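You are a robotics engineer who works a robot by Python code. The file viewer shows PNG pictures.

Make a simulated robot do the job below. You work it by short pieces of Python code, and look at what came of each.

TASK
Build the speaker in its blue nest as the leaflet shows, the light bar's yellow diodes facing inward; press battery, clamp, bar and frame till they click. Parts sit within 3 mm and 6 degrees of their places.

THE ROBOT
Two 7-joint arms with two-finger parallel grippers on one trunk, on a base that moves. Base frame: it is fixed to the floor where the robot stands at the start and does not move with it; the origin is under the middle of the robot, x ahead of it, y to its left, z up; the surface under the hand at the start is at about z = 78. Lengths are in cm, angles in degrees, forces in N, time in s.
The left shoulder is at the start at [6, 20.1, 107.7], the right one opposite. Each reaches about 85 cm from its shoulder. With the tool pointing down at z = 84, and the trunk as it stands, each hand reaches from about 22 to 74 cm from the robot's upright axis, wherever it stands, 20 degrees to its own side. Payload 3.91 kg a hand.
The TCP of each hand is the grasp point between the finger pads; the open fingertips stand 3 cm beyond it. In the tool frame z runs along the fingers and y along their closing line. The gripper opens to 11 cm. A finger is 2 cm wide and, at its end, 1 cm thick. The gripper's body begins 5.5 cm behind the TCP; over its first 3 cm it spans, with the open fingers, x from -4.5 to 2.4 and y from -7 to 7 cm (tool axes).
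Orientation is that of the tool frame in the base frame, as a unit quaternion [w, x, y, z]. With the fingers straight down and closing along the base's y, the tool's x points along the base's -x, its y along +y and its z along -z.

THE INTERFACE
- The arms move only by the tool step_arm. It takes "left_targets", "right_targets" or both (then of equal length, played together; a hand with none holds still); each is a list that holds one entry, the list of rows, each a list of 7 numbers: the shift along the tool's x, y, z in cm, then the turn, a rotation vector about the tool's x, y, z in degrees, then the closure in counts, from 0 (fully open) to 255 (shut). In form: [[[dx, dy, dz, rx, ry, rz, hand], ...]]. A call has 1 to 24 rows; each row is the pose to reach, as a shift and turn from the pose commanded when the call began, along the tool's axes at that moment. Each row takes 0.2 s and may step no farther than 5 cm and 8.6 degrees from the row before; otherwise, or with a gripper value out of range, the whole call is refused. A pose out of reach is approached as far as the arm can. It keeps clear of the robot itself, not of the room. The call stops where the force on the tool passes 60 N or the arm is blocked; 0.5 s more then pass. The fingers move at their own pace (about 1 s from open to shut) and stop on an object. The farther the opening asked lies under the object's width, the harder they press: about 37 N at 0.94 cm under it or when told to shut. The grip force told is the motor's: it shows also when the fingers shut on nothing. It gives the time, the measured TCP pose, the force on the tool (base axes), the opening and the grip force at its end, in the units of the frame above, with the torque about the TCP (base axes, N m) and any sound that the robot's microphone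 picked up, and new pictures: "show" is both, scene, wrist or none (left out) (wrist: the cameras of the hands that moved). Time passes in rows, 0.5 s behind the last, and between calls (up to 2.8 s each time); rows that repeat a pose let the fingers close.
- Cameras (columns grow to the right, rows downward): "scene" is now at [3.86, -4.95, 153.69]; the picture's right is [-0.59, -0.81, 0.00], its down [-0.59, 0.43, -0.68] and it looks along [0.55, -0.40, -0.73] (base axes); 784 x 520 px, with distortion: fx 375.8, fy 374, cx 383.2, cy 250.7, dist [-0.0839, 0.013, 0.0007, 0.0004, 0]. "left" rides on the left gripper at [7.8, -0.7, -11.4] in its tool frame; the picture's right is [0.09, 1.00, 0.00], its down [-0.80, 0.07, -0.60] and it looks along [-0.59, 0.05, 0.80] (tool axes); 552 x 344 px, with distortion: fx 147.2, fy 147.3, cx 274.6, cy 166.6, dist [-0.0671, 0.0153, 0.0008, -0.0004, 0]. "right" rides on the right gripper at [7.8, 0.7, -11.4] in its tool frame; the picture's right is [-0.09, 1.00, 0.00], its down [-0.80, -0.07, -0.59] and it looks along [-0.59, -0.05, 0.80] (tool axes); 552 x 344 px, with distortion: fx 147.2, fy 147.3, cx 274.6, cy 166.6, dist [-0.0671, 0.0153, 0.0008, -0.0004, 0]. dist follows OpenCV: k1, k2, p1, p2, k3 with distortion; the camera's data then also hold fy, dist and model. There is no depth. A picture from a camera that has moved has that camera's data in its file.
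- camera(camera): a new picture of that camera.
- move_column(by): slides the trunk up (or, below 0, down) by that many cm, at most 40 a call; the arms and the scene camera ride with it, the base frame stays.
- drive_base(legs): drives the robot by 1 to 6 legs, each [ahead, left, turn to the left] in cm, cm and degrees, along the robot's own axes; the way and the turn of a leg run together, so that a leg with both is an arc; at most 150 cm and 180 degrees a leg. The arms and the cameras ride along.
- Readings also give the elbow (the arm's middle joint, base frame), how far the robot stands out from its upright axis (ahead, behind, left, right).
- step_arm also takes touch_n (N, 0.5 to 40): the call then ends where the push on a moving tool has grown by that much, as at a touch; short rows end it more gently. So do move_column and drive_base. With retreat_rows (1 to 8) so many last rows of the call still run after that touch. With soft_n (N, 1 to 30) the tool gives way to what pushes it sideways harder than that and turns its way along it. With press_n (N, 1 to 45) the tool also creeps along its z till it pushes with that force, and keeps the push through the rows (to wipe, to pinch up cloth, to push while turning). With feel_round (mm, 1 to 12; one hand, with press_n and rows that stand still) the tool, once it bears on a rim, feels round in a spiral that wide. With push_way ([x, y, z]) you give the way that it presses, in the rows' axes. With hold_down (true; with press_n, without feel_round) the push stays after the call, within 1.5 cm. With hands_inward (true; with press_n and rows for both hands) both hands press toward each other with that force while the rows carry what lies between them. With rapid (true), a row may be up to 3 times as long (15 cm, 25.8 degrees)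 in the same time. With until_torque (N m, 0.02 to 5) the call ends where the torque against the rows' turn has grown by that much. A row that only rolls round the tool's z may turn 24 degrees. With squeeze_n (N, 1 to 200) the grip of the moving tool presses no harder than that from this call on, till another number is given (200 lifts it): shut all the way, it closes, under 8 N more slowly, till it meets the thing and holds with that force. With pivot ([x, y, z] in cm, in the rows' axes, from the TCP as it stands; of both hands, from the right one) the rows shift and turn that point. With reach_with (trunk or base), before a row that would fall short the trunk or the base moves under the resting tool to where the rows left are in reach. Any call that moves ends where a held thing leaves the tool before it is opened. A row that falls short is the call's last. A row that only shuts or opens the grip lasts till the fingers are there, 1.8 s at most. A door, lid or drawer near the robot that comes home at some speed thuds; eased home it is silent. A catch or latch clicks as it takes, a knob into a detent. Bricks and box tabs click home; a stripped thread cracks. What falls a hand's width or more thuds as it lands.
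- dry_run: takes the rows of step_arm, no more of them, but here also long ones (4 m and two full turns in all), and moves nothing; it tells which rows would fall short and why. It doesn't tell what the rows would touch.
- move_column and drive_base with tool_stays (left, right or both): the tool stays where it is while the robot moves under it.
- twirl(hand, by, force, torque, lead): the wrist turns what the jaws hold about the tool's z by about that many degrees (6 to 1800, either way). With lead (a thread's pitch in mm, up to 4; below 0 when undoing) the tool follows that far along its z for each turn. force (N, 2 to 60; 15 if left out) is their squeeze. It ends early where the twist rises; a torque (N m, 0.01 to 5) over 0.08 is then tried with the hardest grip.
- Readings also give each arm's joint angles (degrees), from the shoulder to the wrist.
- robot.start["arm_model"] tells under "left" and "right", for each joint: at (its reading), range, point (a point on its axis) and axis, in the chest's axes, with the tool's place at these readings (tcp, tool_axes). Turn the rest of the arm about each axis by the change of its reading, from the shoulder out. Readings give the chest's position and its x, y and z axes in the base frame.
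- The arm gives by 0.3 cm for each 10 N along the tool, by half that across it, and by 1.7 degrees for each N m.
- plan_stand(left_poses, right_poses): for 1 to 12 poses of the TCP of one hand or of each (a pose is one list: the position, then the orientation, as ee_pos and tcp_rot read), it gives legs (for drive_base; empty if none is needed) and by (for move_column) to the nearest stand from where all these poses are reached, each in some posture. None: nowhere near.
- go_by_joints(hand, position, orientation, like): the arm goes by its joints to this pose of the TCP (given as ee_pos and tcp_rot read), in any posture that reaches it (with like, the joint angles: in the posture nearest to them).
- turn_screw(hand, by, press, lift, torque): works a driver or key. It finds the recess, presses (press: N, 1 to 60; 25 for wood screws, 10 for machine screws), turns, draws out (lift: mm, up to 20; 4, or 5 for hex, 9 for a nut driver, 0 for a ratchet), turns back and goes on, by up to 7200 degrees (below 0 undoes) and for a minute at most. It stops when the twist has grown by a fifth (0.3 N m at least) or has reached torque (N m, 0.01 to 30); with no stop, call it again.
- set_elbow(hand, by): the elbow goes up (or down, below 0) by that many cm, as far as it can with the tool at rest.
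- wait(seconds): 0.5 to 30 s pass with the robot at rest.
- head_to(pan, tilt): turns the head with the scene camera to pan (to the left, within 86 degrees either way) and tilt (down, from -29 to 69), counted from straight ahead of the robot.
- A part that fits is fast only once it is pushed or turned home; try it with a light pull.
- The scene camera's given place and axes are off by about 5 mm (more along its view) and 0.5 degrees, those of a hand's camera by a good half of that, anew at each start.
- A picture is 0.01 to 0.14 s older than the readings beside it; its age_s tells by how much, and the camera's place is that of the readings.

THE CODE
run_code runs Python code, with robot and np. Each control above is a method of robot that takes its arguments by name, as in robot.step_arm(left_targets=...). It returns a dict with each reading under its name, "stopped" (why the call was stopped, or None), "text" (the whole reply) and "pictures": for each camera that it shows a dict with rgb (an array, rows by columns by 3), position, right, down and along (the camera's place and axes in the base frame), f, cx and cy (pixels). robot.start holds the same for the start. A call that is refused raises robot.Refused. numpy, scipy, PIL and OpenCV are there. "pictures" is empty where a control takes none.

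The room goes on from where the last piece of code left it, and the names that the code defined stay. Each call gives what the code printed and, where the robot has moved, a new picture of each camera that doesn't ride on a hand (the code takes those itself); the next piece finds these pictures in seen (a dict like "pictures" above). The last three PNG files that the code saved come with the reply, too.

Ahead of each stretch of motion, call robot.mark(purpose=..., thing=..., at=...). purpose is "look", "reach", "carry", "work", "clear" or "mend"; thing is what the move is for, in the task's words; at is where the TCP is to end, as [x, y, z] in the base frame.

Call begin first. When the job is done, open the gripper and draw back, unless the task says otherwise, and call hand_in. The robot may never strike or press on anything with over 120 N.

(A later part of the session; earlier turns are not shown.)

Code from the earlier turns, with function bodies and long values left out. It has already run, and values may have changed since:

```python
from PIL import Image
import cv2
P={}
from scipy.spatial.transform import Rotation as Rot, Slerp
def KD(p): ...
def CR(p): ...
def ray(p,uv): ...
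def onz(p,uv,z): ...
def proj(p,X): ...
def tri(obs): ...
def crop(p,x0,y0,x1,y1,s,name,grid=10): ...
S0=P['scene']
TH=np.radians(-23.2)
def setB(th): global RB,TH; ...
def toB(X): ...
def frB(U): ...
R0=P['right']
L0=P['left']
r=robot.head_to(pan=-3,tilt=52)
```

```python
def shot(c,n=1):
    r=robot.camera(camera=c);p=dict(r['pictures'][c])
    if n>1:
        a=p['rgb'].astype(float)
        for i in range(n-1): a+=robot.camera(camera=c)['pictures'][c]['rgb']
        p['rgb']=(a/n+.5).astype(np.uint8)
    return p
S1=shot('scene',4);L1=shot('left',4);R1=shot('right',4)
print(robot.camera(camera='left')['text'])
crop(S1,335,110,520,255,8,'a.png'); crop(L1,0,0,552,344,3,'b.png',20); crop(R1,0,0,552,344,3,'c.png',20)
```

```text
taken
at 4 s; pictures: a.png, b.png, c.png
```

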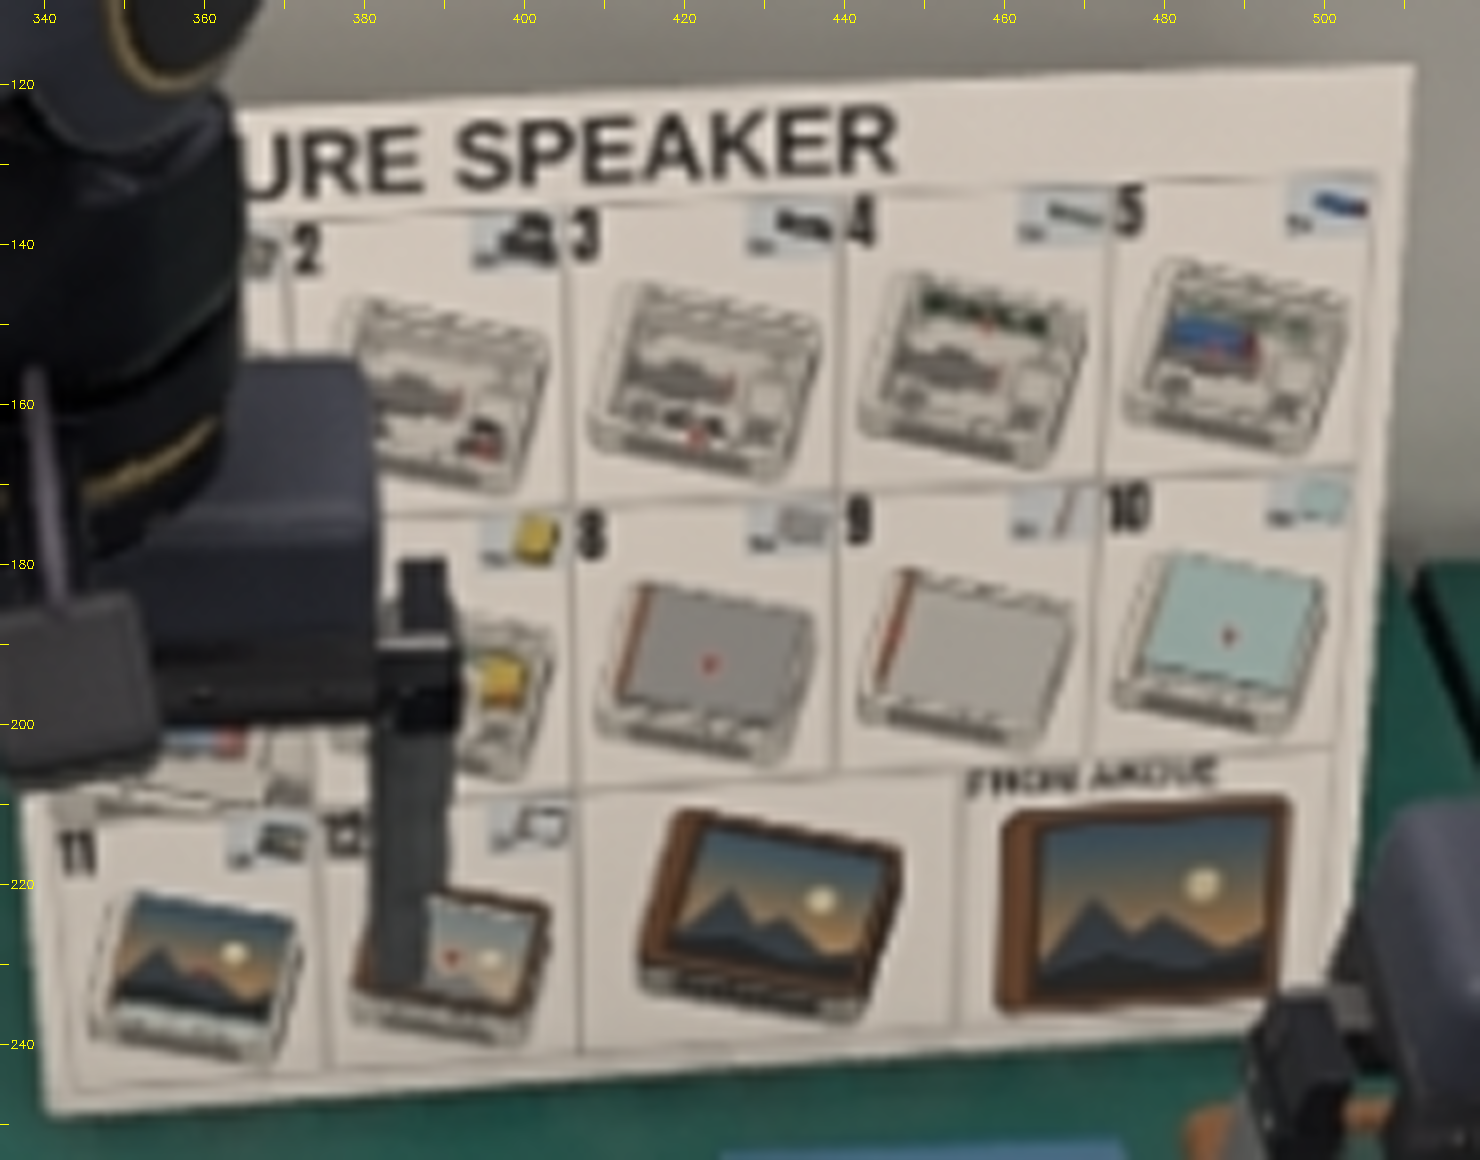

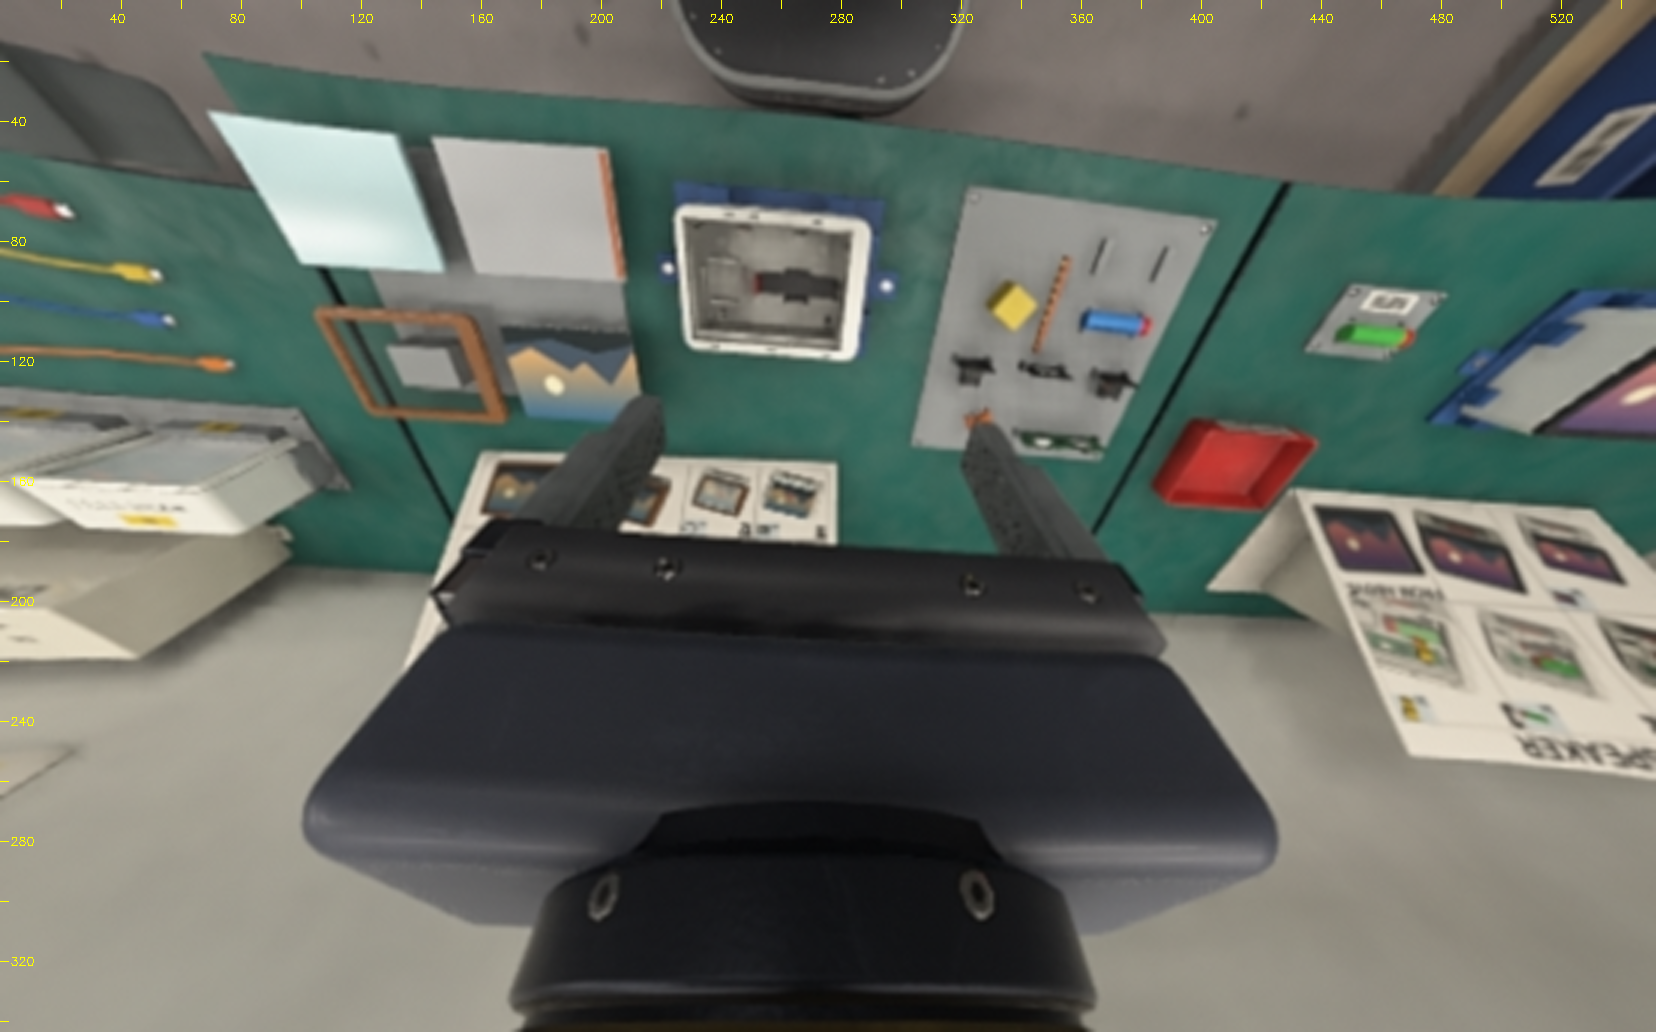

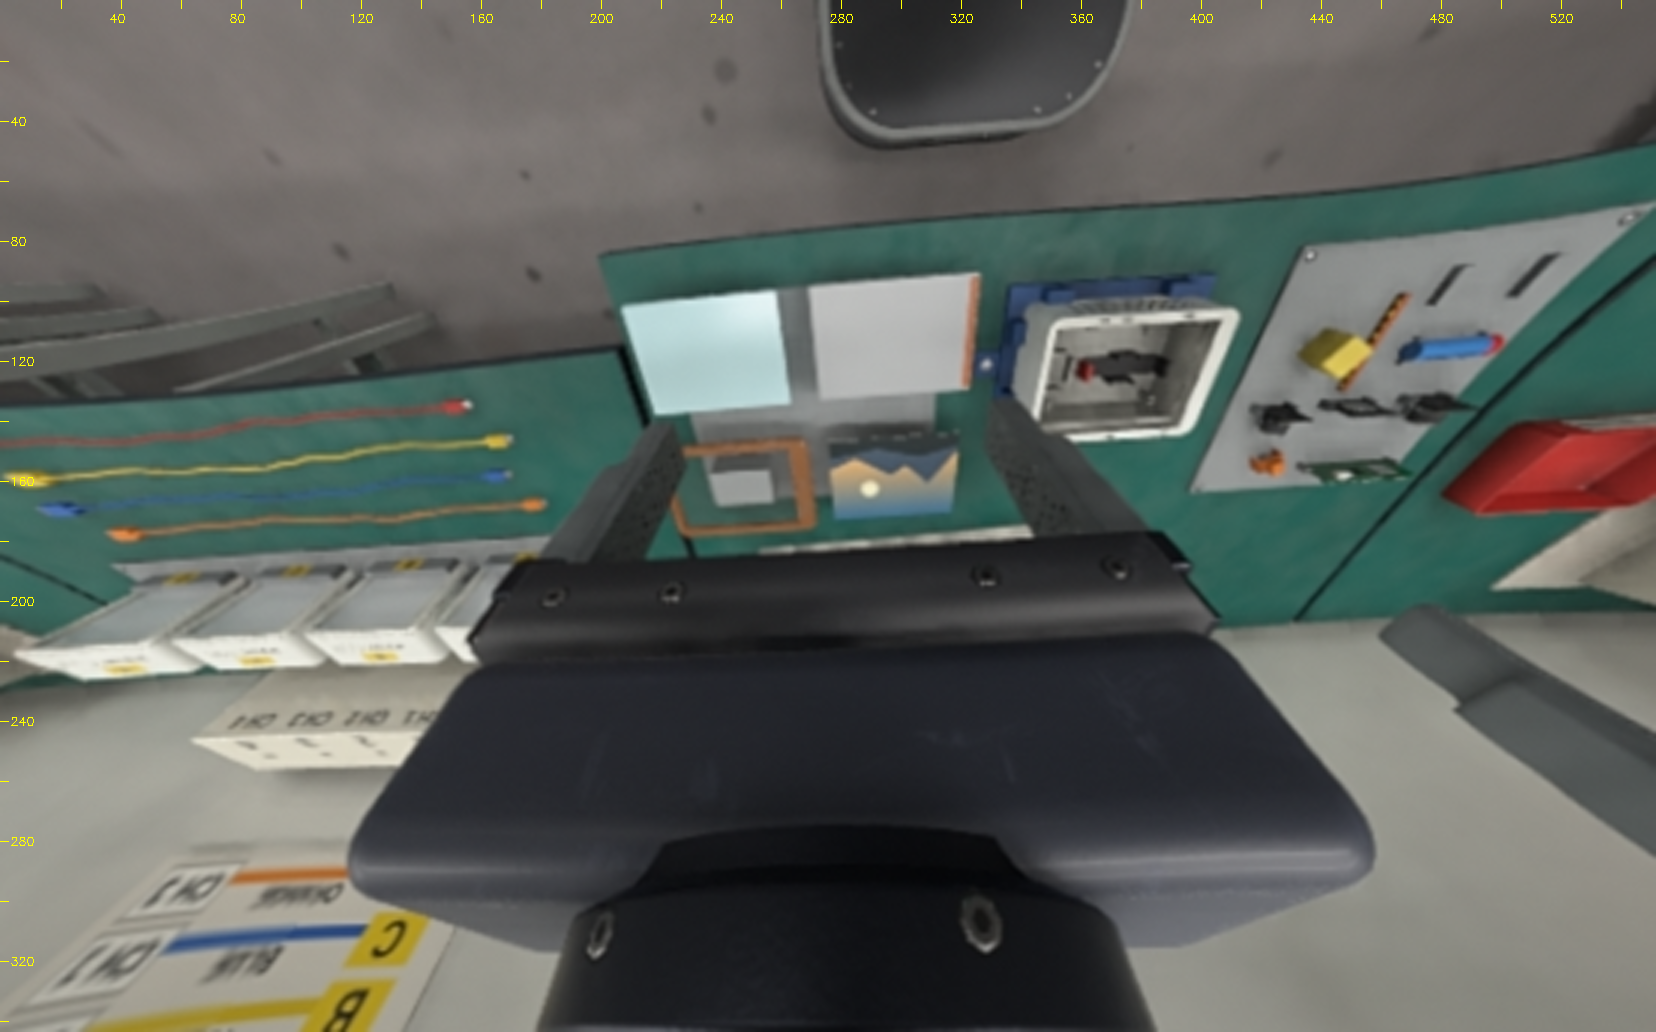

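```python
for n,obs in [('BL',[(S1,[339.6,248.8]),(L1,[278.5,153.7]),(S0,[297.3,264.2])]),('BR',[(L1,[159.8,150]),(S0,[445,235.3])]),('TR',[(S1,[511,117.5]),(S0,[436.5,128]),(R0,[115.5,264])]),
 ('screw nestL',[(L1,[295,94.7]),(S0,[292.8,329.2]),(L0,[210.5,116])]),('screw nestR',[(L1,[222.3,89]),(S0,[377.8,312.5]),(R1,[328.2,120.7])]),
 ('tray NR',[(L1,[324.3,65.3]),(S0,[266.5,364.8]),(R1,[436,84.5])]),('tray NL',[(L1,[401.3,75.7]),(S0,[165.5,384.3]),(R1,[543,72])]),
 ('grey NL',[(L1,[202.5,49]),(S0,[398.5,333]),(R1,[326.5,90.5])]),('grey FL',[(L1,[208.3,93.3]),(S0,[388,299]),(R1,[323,128.5])]),('cyan NR',[(L1,[69,36.5]),(S0,[513.5,308]),(R1,[206.8,101.2])]),('cyan FR',[(L1,[100,87.5]),(S0,[496.8,277]),(R1,[217.6,137.8])]),('cyan FL',[(L1,[147.8,90.3]),(S0,[450.7,286.8]),(R1,[263,134.3])])]:
    X,e=tri(obs);print(n,toB(X),e)

def q2R(q): return Rot.from_quat([q[1],q[2],q[3],q[0]]).as_matrix()
def R2q(R): q=Rot.from_matrix(R).as_quat(); return [q[3],q[0],q[1],q[2]]
T0=np.array([[0,-1,0],[-1,0,0],[0,0,-1.]]) # tool axes (columns) in bench frame
def ori(yaw=0,pitch=0,roll=0):
    # pitch>0: fingers lean toward tool -x (away from the camera side); roll about tool x
    return Rot.from_euler('z',yaw,degrees=True).as_matrix()@T0@Rot.from_euler('y',-pitch,degrees=True).as_matrix()@Rot.from_euler('x',roll,degrees=True).as_matrix()
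print(ori(0,60))
ST={}
def upd(r):
    global LAST
    LAST=r
    for h in('left','right'):
        if h+'_ee_pos' in r: ST[h]=(toB(r[h+'_ee_pos']),RB.T@q2R(r[h+'_tcp_rot']))
upd(r)
CMD={h:(ST[h][0].copy(),ST[h][1].copy()) for h in ST}; GR={'left':0,'right':0}
def cnt(w): return float(np.clip(255*(1-w/11.0),0,255))
def ypr(R):
    y,p,ro=Rot.from_matrix(T0.T@R).as_euler('ZYX',degrees=True); return np.array([-y,-p,ro])
def rep(h,r=None):
    r=r or LAST
    print(h,'t',r['time'],'pos',ST[h][0],'ypr',ypr(ST[h][1]),'F',toB(r[h+'_wrist_force']),'T',toB(r[h+'_wrist_torque']),'open',r[h+'_opening'],'grip',r[h+'_grasp_force'],'stop',r['stopped'])
    std=('time','left_','right_','trunk t','robot x','stands out','chest','head pan')
    for l in r['text'].split('\n'):
        if not l.startswith(std) or 'mean' in l: print('   >>',l)
def path(h,wps,step=3.0,astep=7.5,blend=2.0,ease=True):
    # wps: list of (pos,R or None,width or None); returns dense poses with rounded corners
    p0,R0_=CMD[h]; pts=[(p0,R0_,GR[h])]
    for w in wps:
        p,R,g=(list(w)+[None,None])[:3]
        pts.append((np.array(p,float),pts[-1][1] if R is None else R,pts[-1][2] if g is None else cnt(g)))
    d=[max(np.linalg.norm(b[0]-a[0])/step,np.degrees(Rot.from_matrix(a[1].T@b[1]).magnitude())/astep,1e-3) for a,b in zip(pts,pts[1:])]
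    s=np.r_[0,np.cumsum(d)]; sl=Slerp(s,Rot.from_matrix([p[1] for p in pts])); PP=np.array([p[0] for p in pts])
    lin=lambda t:np.array([np.interp(t,s,PP[:,k]) for k in range(3)])
    def pos(t):
        for i in range(1,len(s)-1):
            b=min(blend/step,d[i-1]/2,d[i]/2)
            if b>0 and abs(t-s[i])<b:
                a=(t-s[i]+b)/(2*b); return (1-a)**2*lin(s[i]-b)+2*a*(1-a)*PP[i]+a*a*lin(s[i]+b)
        return lin(t)
    L=s[-1]
    if ease and L>2:
        n=int(np.ceil(L+1)); w=np.ones(n); w[0]=w[-1]=.5; ts=np.cumsum(w)/w.sum()*L
    else:
        n=max(1,int(np.ceil(L))); ts=np.arange(1,n+1)/n*L
    ts=np.minimum(ts,L)
    return [(pos(t),sl(t).as_matrix(),float(np.interp(t,s,[p[2] for p in pts]))) for t in ts]
def torows(h,poses):
    p0,R0_=CMD[h]
    return [[float(x) for x in list(R0_.T@(p-p0))+list(np.degrees(Rot.from_matrix(R0_.T@R).as_rotvec()))+[g]] for p,R,g in poses]
def play(PS,quiet=False,**kw):
    n=max(len(v) for v in PS.values())
    PS={h:v+[v[-1]]*(n-len(v)) for h,v in PS.items()}
    k=int(np.ceil(n/24)); m=int(np.ceil(n/k))
    for i in range(0,n,m):
        a={h+'_targets':[torows(h,v[i:i+m])] for h,v in PS.items()}
        r=robot.step_arm(**a,**kw); upd(r)
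        for h,v in PS.items():
            e=v[i:i+m][-1]; GR[h]=e[2]
            if r['stopped'] or 'press_n' in kw or 'soft_n' in kw: CMD[h]=(ST[h][0].copy(),ST[h][1].copy())
            else: CMD[h]=(e[0].copy(),e[1].copy())
        if r['stopped']: break
    if not quiet:
        for h in PS: rep(h,r)
    return r
def go(h,wps,step=3.0,astep=7.5,blend=2.0,hold=0,**kw):
    ps=path(h,wps,step,astep,blend); ps+= [ps[-1]]*hold
    return play({h:ps},**kw)
def dry(h,wps):
    ps=path(h,wps,8,20,0,False)[:24]
    print(robot.dry_run(**{h+'_targets':[torows(h,ps)]})['text'])
def mark(p,t,at): robot.mark(purpose=p,thing=t,at=[float(x) for x in frB(at)])
rep('left');rep('right')
```

```text
BL [-3.7  71.06 81.91] [array([1.8, 0.2]), array([2.5, 0.2]), array([ 1.5, -0.4])]
BR [36.29 73.24 81.21] [array([ 0.2, -0.3]), array([ 0.1, -0.4])]
TR [ 37.6   90.75 104.01] [array([0.8, 0.7]), array([1. , 0.1]), array([1.7, 0.9])]
screw nestL [-6.28 53.64 79.1 ] [array([2.3, 0.3]), array([2.8, 0.4]), array([-0.3,  0.5])]
screw nestR [13.52 53.74 79.38] [array([ 1.4, -0.2]), array([ 2.3, -0.1]), array([0.6, 0.7])]
tray NR [-12.49  46.14  78.98] [array([2.5, 0.8]), array([ 3., -0.]), array([-0.1, -0.2])]
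tray NL [-33.87  46.05  78.9 ] [array([2.6, 1.6]), array([2.8, 0.1]), array([-0.8, -1.2])]
grey NL [16.03 45.35 83.06] [array([ 1.3, -0.3]), array([ 1.6, -0.4]), array([0.4, 0.4])]
grey FL [15.97 54.26 83.29] [array([ 1.3, -0.4]), array([1.9, 0. ]), array([0.6, 0.9])]
cyan NR [42.8  45.35 83.52] [array([ 0.3, -2.1]), array([ 1.1, -0.6]), array([0.8, 1.5])]
cyan FR [42.94 54.44 83.55] [array([ 0.3, -1.1]), array([ 1.5, -0.1]), array([1.2, 1.2])]
cyan FL [31.13 54.43 83.38] [array([ 1. , -0.5]), array([ 1.5, -0.5]), array([0.8, 0.5])]
[[ 0.   -1.    0.  ]
 [-0.5   0.    0.87]
 [-0.87  0.   -0.5 ]]
left t 4.1 pos [ -0.18  54.31 110.99] ypr [ 0.02 -0.14 -0.09] F [ 0.29 -0.42 -0.7 ] T [-0.01  0.02 -0.01] open 11.02 grip 0.1 stop None
right t 4.1 pos [ 27.98  46.95 106.98] ypr [ 0.13 -0.14 -0.09] F [ 0.62 -0.17  0.2 ] T [-0.01 -0.02  0.  ] open 11.02 grip 0.0 stop None
at 4 s; pictures: none, as the robot has not moved
```

```python
tg=[4.0,79.5,103.0]
dry('left',[(tg,ori(0,52))])
mark('look','leaflet',tg)
r=go('left',[(tg,ori(0,52))],step=3.5)
L2=shot('left',4)
a=cv2.resize(L2['rgb'][0:200,80:400][::-1,::-1],None,fx=5,fy=5,interpolation=cv2.INTER_CUBIC);Image.fromarray(a).save('a.png')
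```

```text
every row is in reach
left t 7.1 pos [  3.94  79.48 103.15] ypr [ 0.07 51.84  0.17] F [-0.45  0.03  1.1 ] T [-0.01  0.02 -0.02] open 11.02 grip 0.0 stop None
   >> left joints allow a turn about the tool's z of: [250.0, -190.0]
at 7 s; pictures: scene, a.png
```

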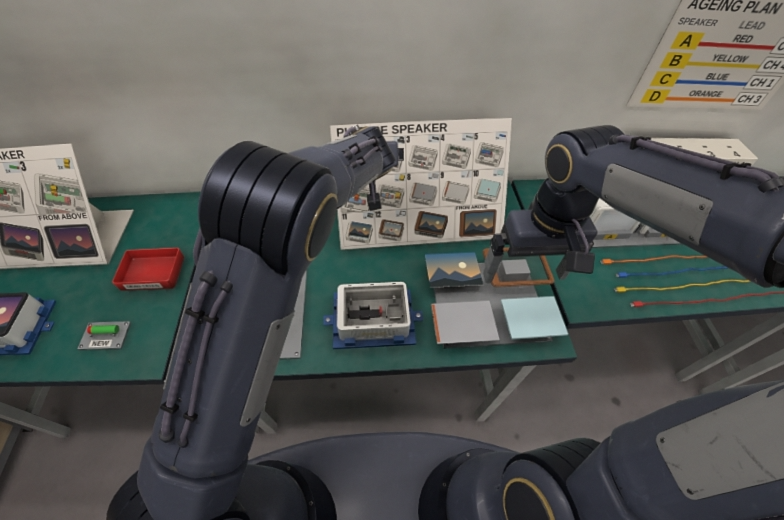

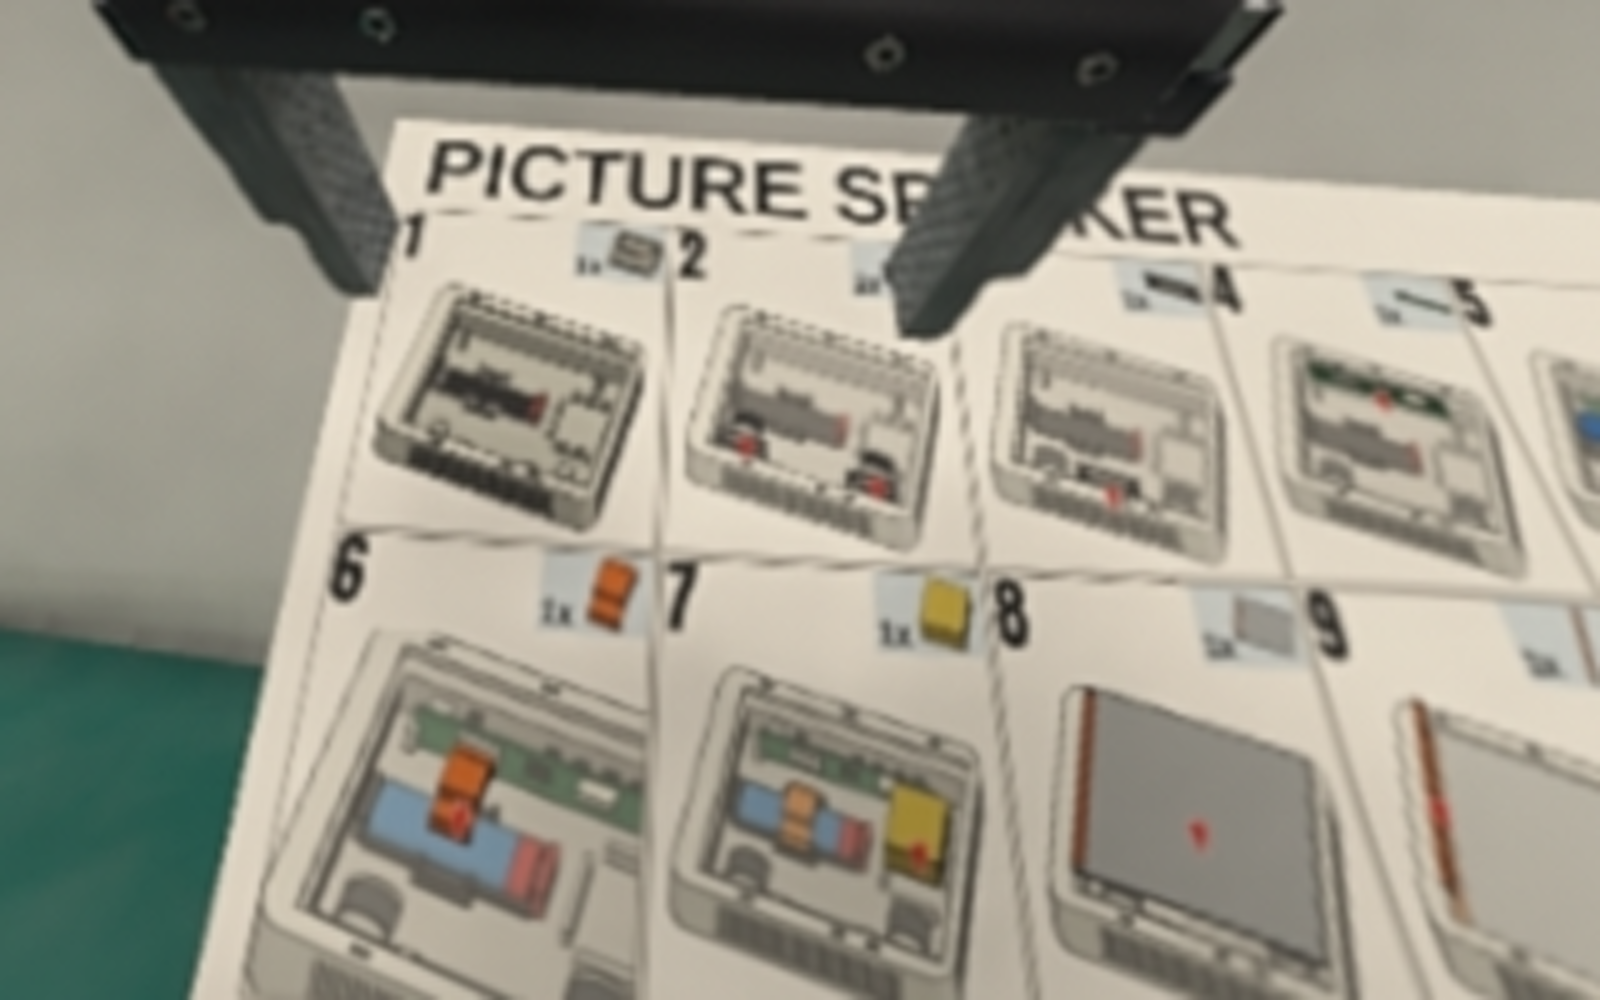

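```python
def rect(p,O,A,B,w,h,s):
    # plane O + a*A + b*B in bench frame; a to right, b up
    a,b=np.meshgrid((np.arange(int(w*s))+.5)/s,h-(np.arange(int(h*s))+.5)/s)
    X=np.array(O)+a[...,None]*np.array(A)+b[...,None]*np.array(B)
    uv=proj(p,frB(X)).astype(np.float32)
    return cv2.remap(p['rgb'],uv[...,0],uv[...,1],cv2.INTER_LANCZOS4)
def sharp(p,k=1.0,s=1.0):
    q=dict(p);a=p['rgb'].astype(np.float32);q['rgb']=np.clip(a+k*(a-cv2.GaussianBlur(a,(0,0),s)),0,255).astype(np.uint8);return q
L2=shot('left',10);S2=shot('scene',6)
Bv=np.array([0,.62,.785])
Image.fromarray(rect(sharp(L2),np.array([-5,72.5,81])+8.5*Bv,[1,0,0],Bv,19,19,70)).save('a.png')
Image.fromarray(rect(sharp(L2),np.array([11,72.5,81])+8.5*Bv,[1,0,0],Bv,27,19,60)).save('b.png')
crop(sharp(S2,.6),318,272,430,356,12,'c.png')
```

```text
at 7 s; pictures: a.png, b.png, c.png
```

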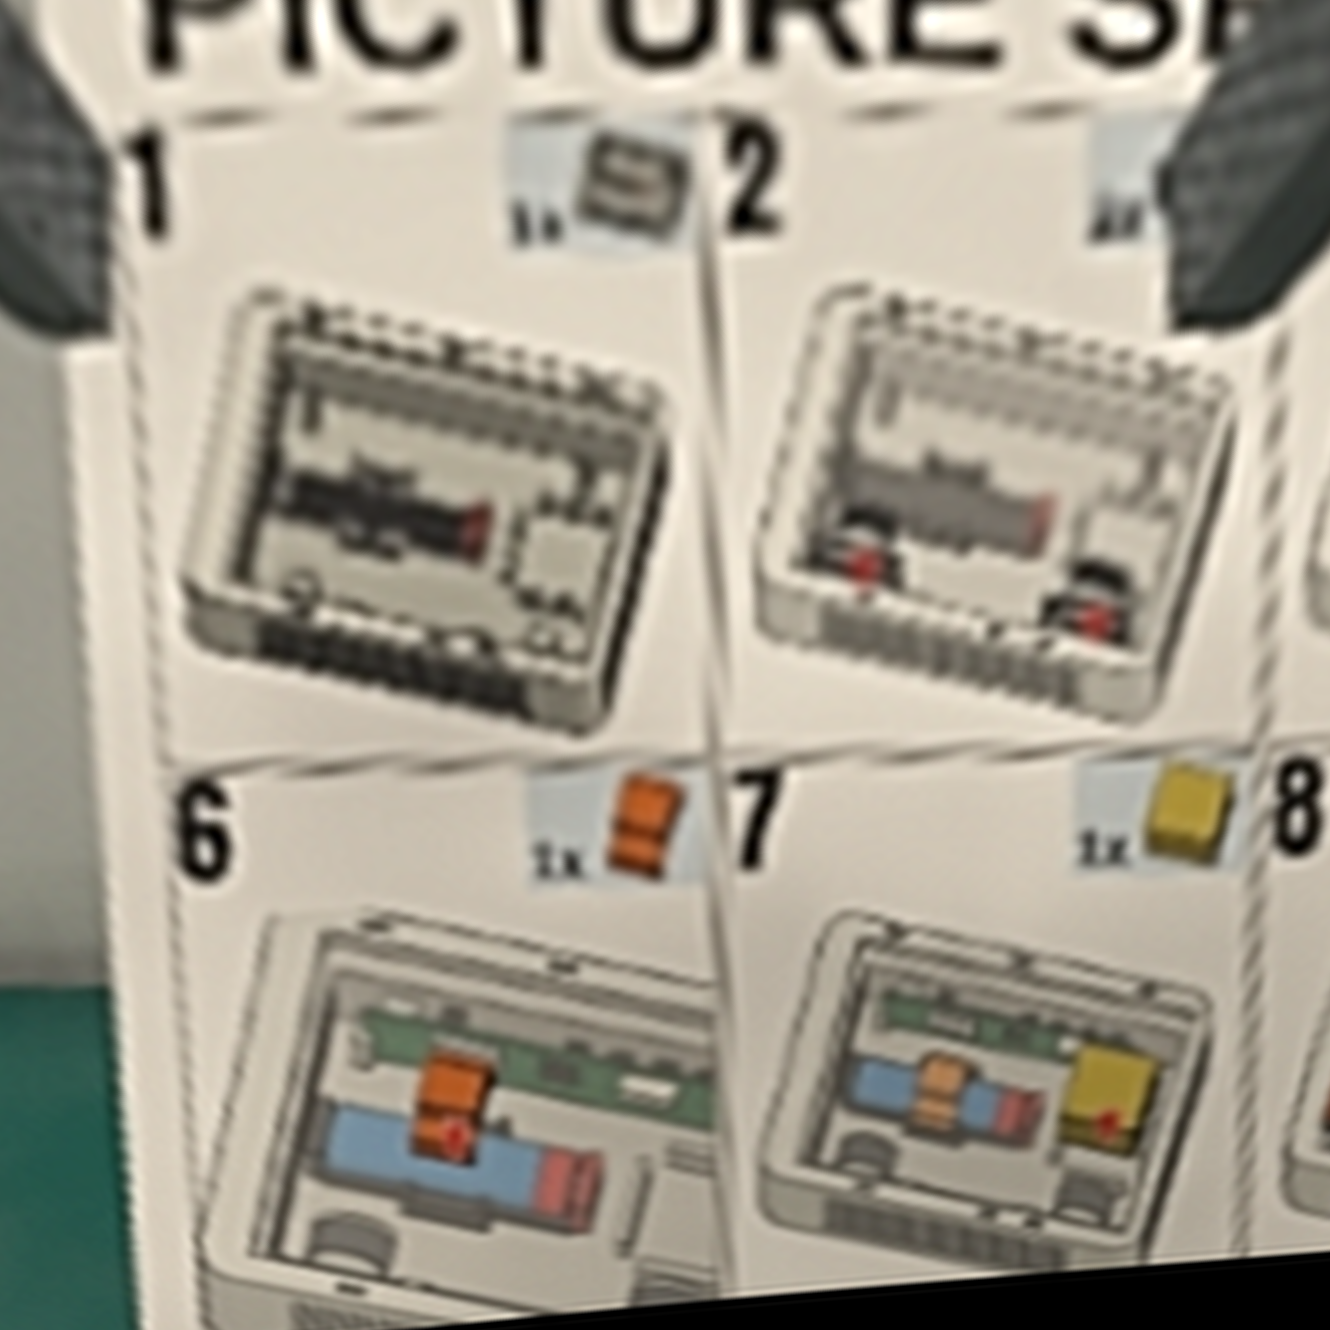

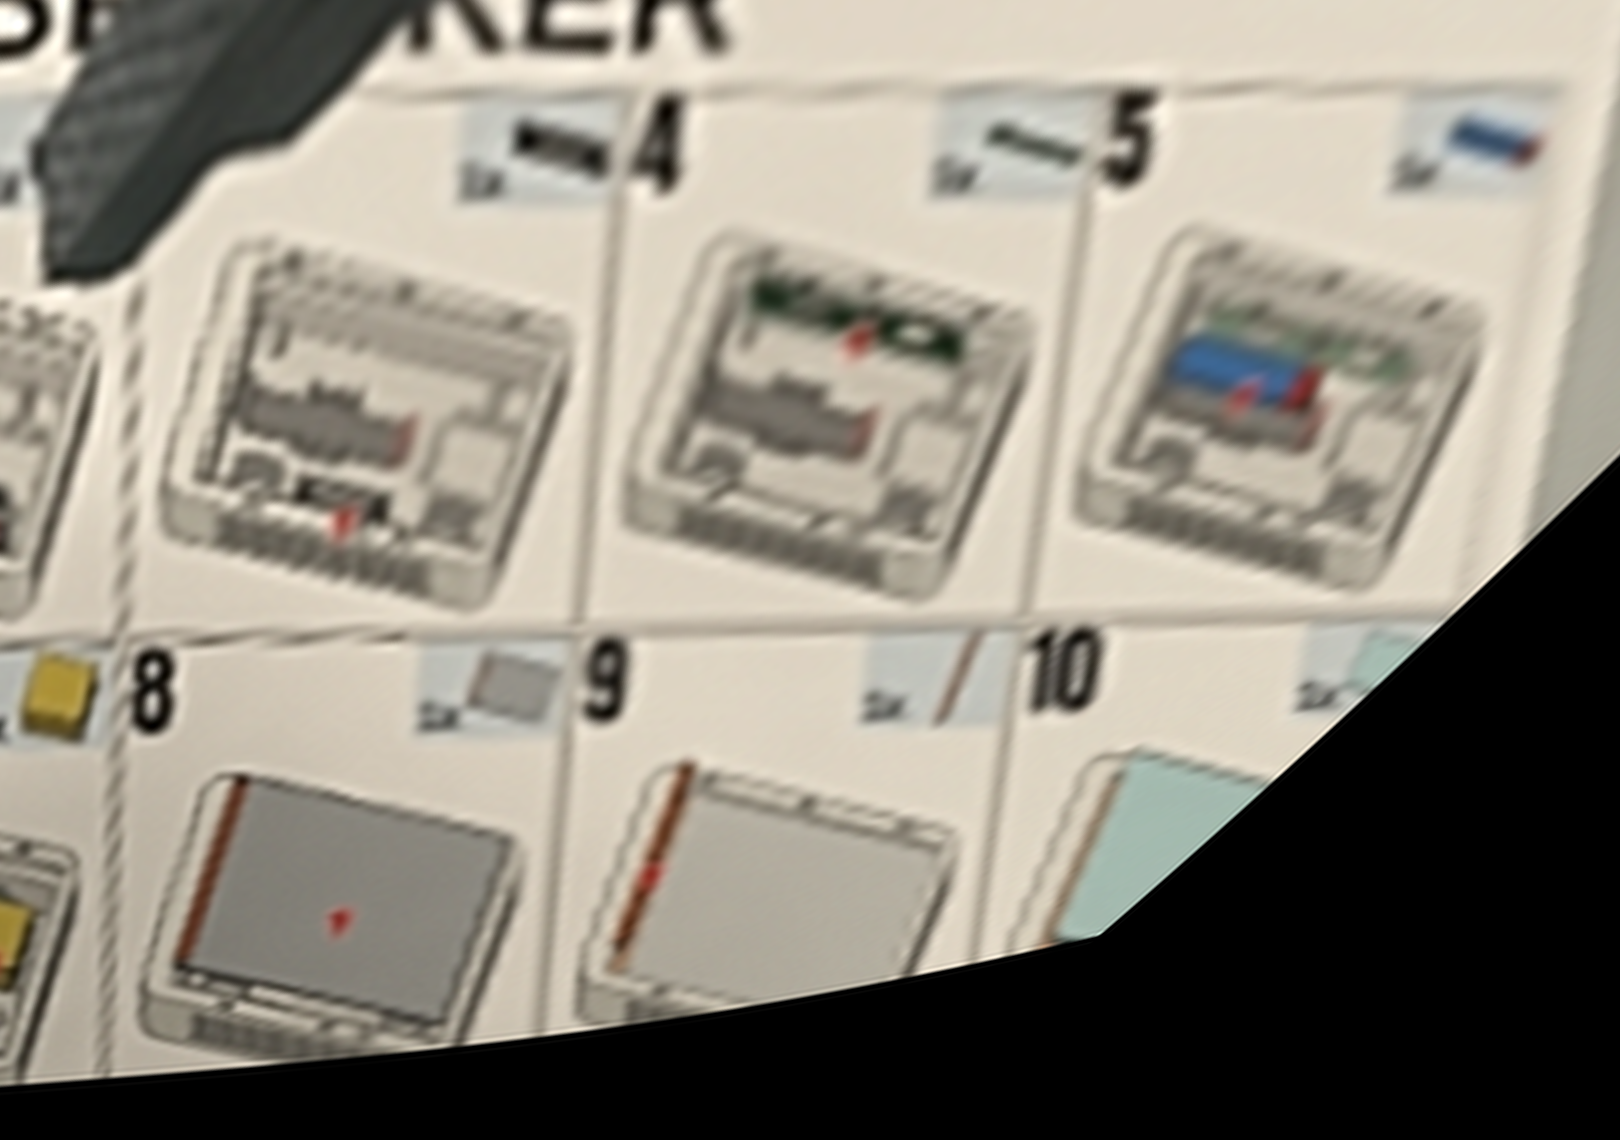

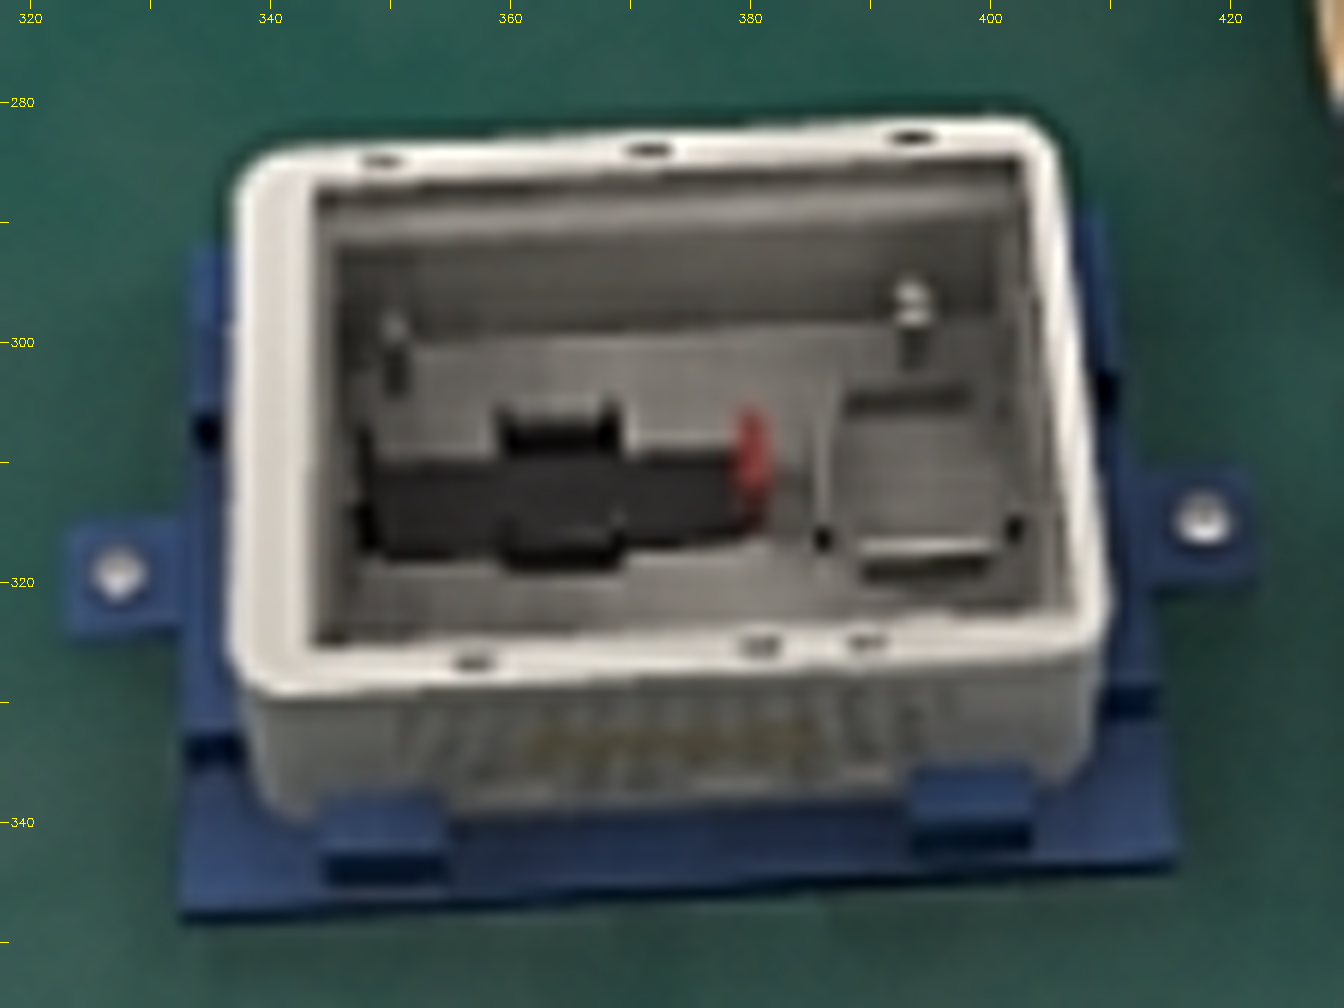

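```python
tg=[3.5,59.5,89.5]
mark('look','slots in the speaker case',tg)
r=go('left',[([3.5,64,97],ori(0,8)),(tg,ori(0,-12))],step=3.5)
L3=shot('left',8);S3=shot('scene',4)
crop(sharp(L3),180,0,370,150,8,'a.png')
```

```text
left t 9.7 pos [ 3.48 59.56 89.62] ypr [ -0.02 -11.94   0.11] F [ 0.2  0.3 -0.5] T [-0.01  0.02  0.  ] open 11.02 grip 0.1 stop None
   >> left joints allow a turn about the tool's z of: [230.0, -180.0]
at 10 s; pictures: scene, a.png
```

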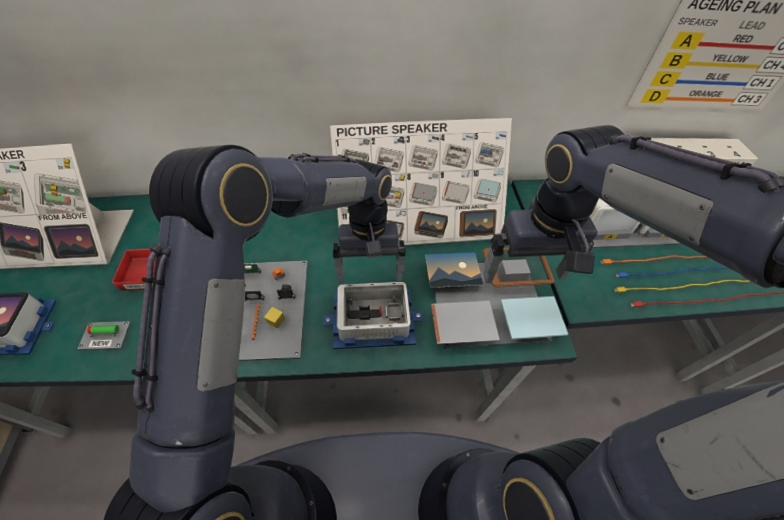

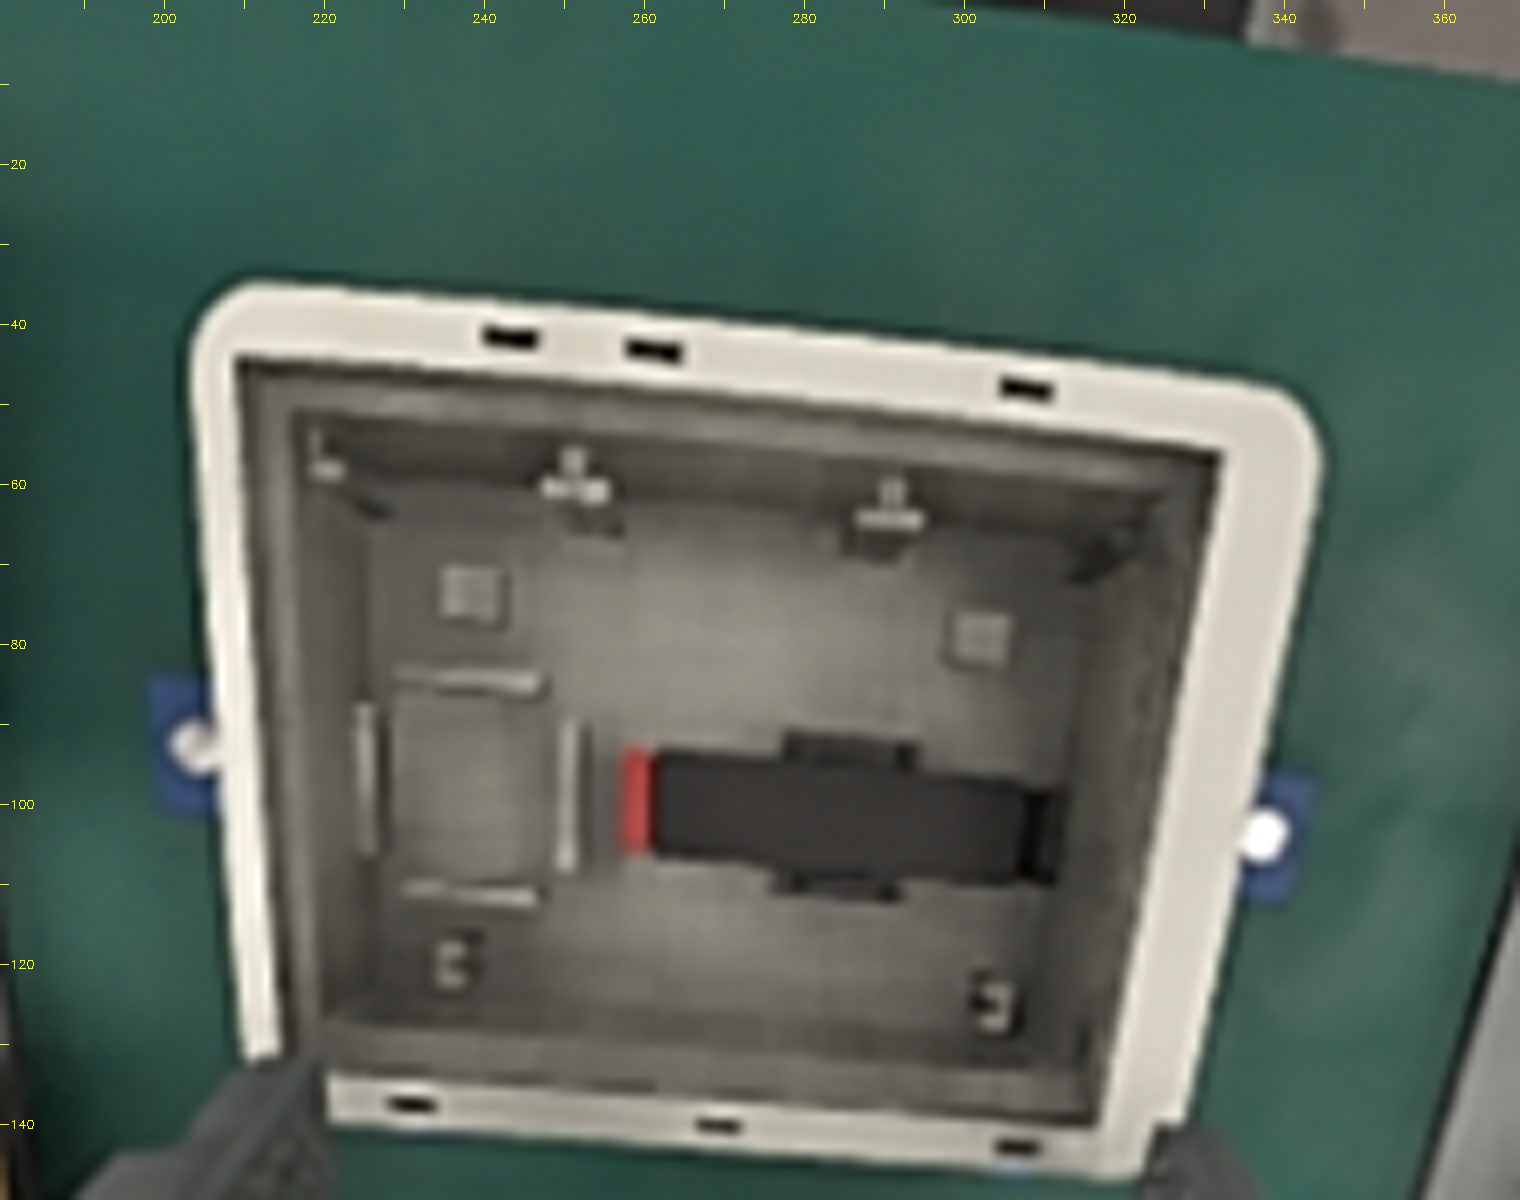

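```python
mark('reach','first speaker driver',[-17,62,89.5])
r=go('left',[([-4.0,60.5,89.5],ori(0,-8))])
L4=shot('left',8)
r=go('left',[([-17,62,89.5],ori(0,0))])
L5=shot('left',8);S5=shot('scene',6)
crop(sharp(L4),120,0,310,150,8,'a.png')
crop(sharp(L5),230,0,440,160,7,'b.png')
crop(sharp(L5),0,0,552,200,3,'c.png')
```

```text
left t 11.6 pos [-3.83 60.61 89.59] ypr [-0.04 -8.12 -0.2 ] F [-0.34  0.29 -0.9 ] T [-0.01  0.02  0.  ] open 11.02 grip 0.0 stop None
   >> left joints allow a turn about the tool's z of: [230.0, -190.0]
left t 13.2 pos [-17.    61.9   89.68] ypr [0.02 0.02 0.11] F [-0.43 -0.51  0.2 ] T [ 0.01 -0.02  0.  ] open 11.02 grip 0.0 stop None
   >> left joints allow a turn about the tool's z of: [210.0, -210.0]
at 13 s; pictures: scene, a.png, b.png, c.png
```

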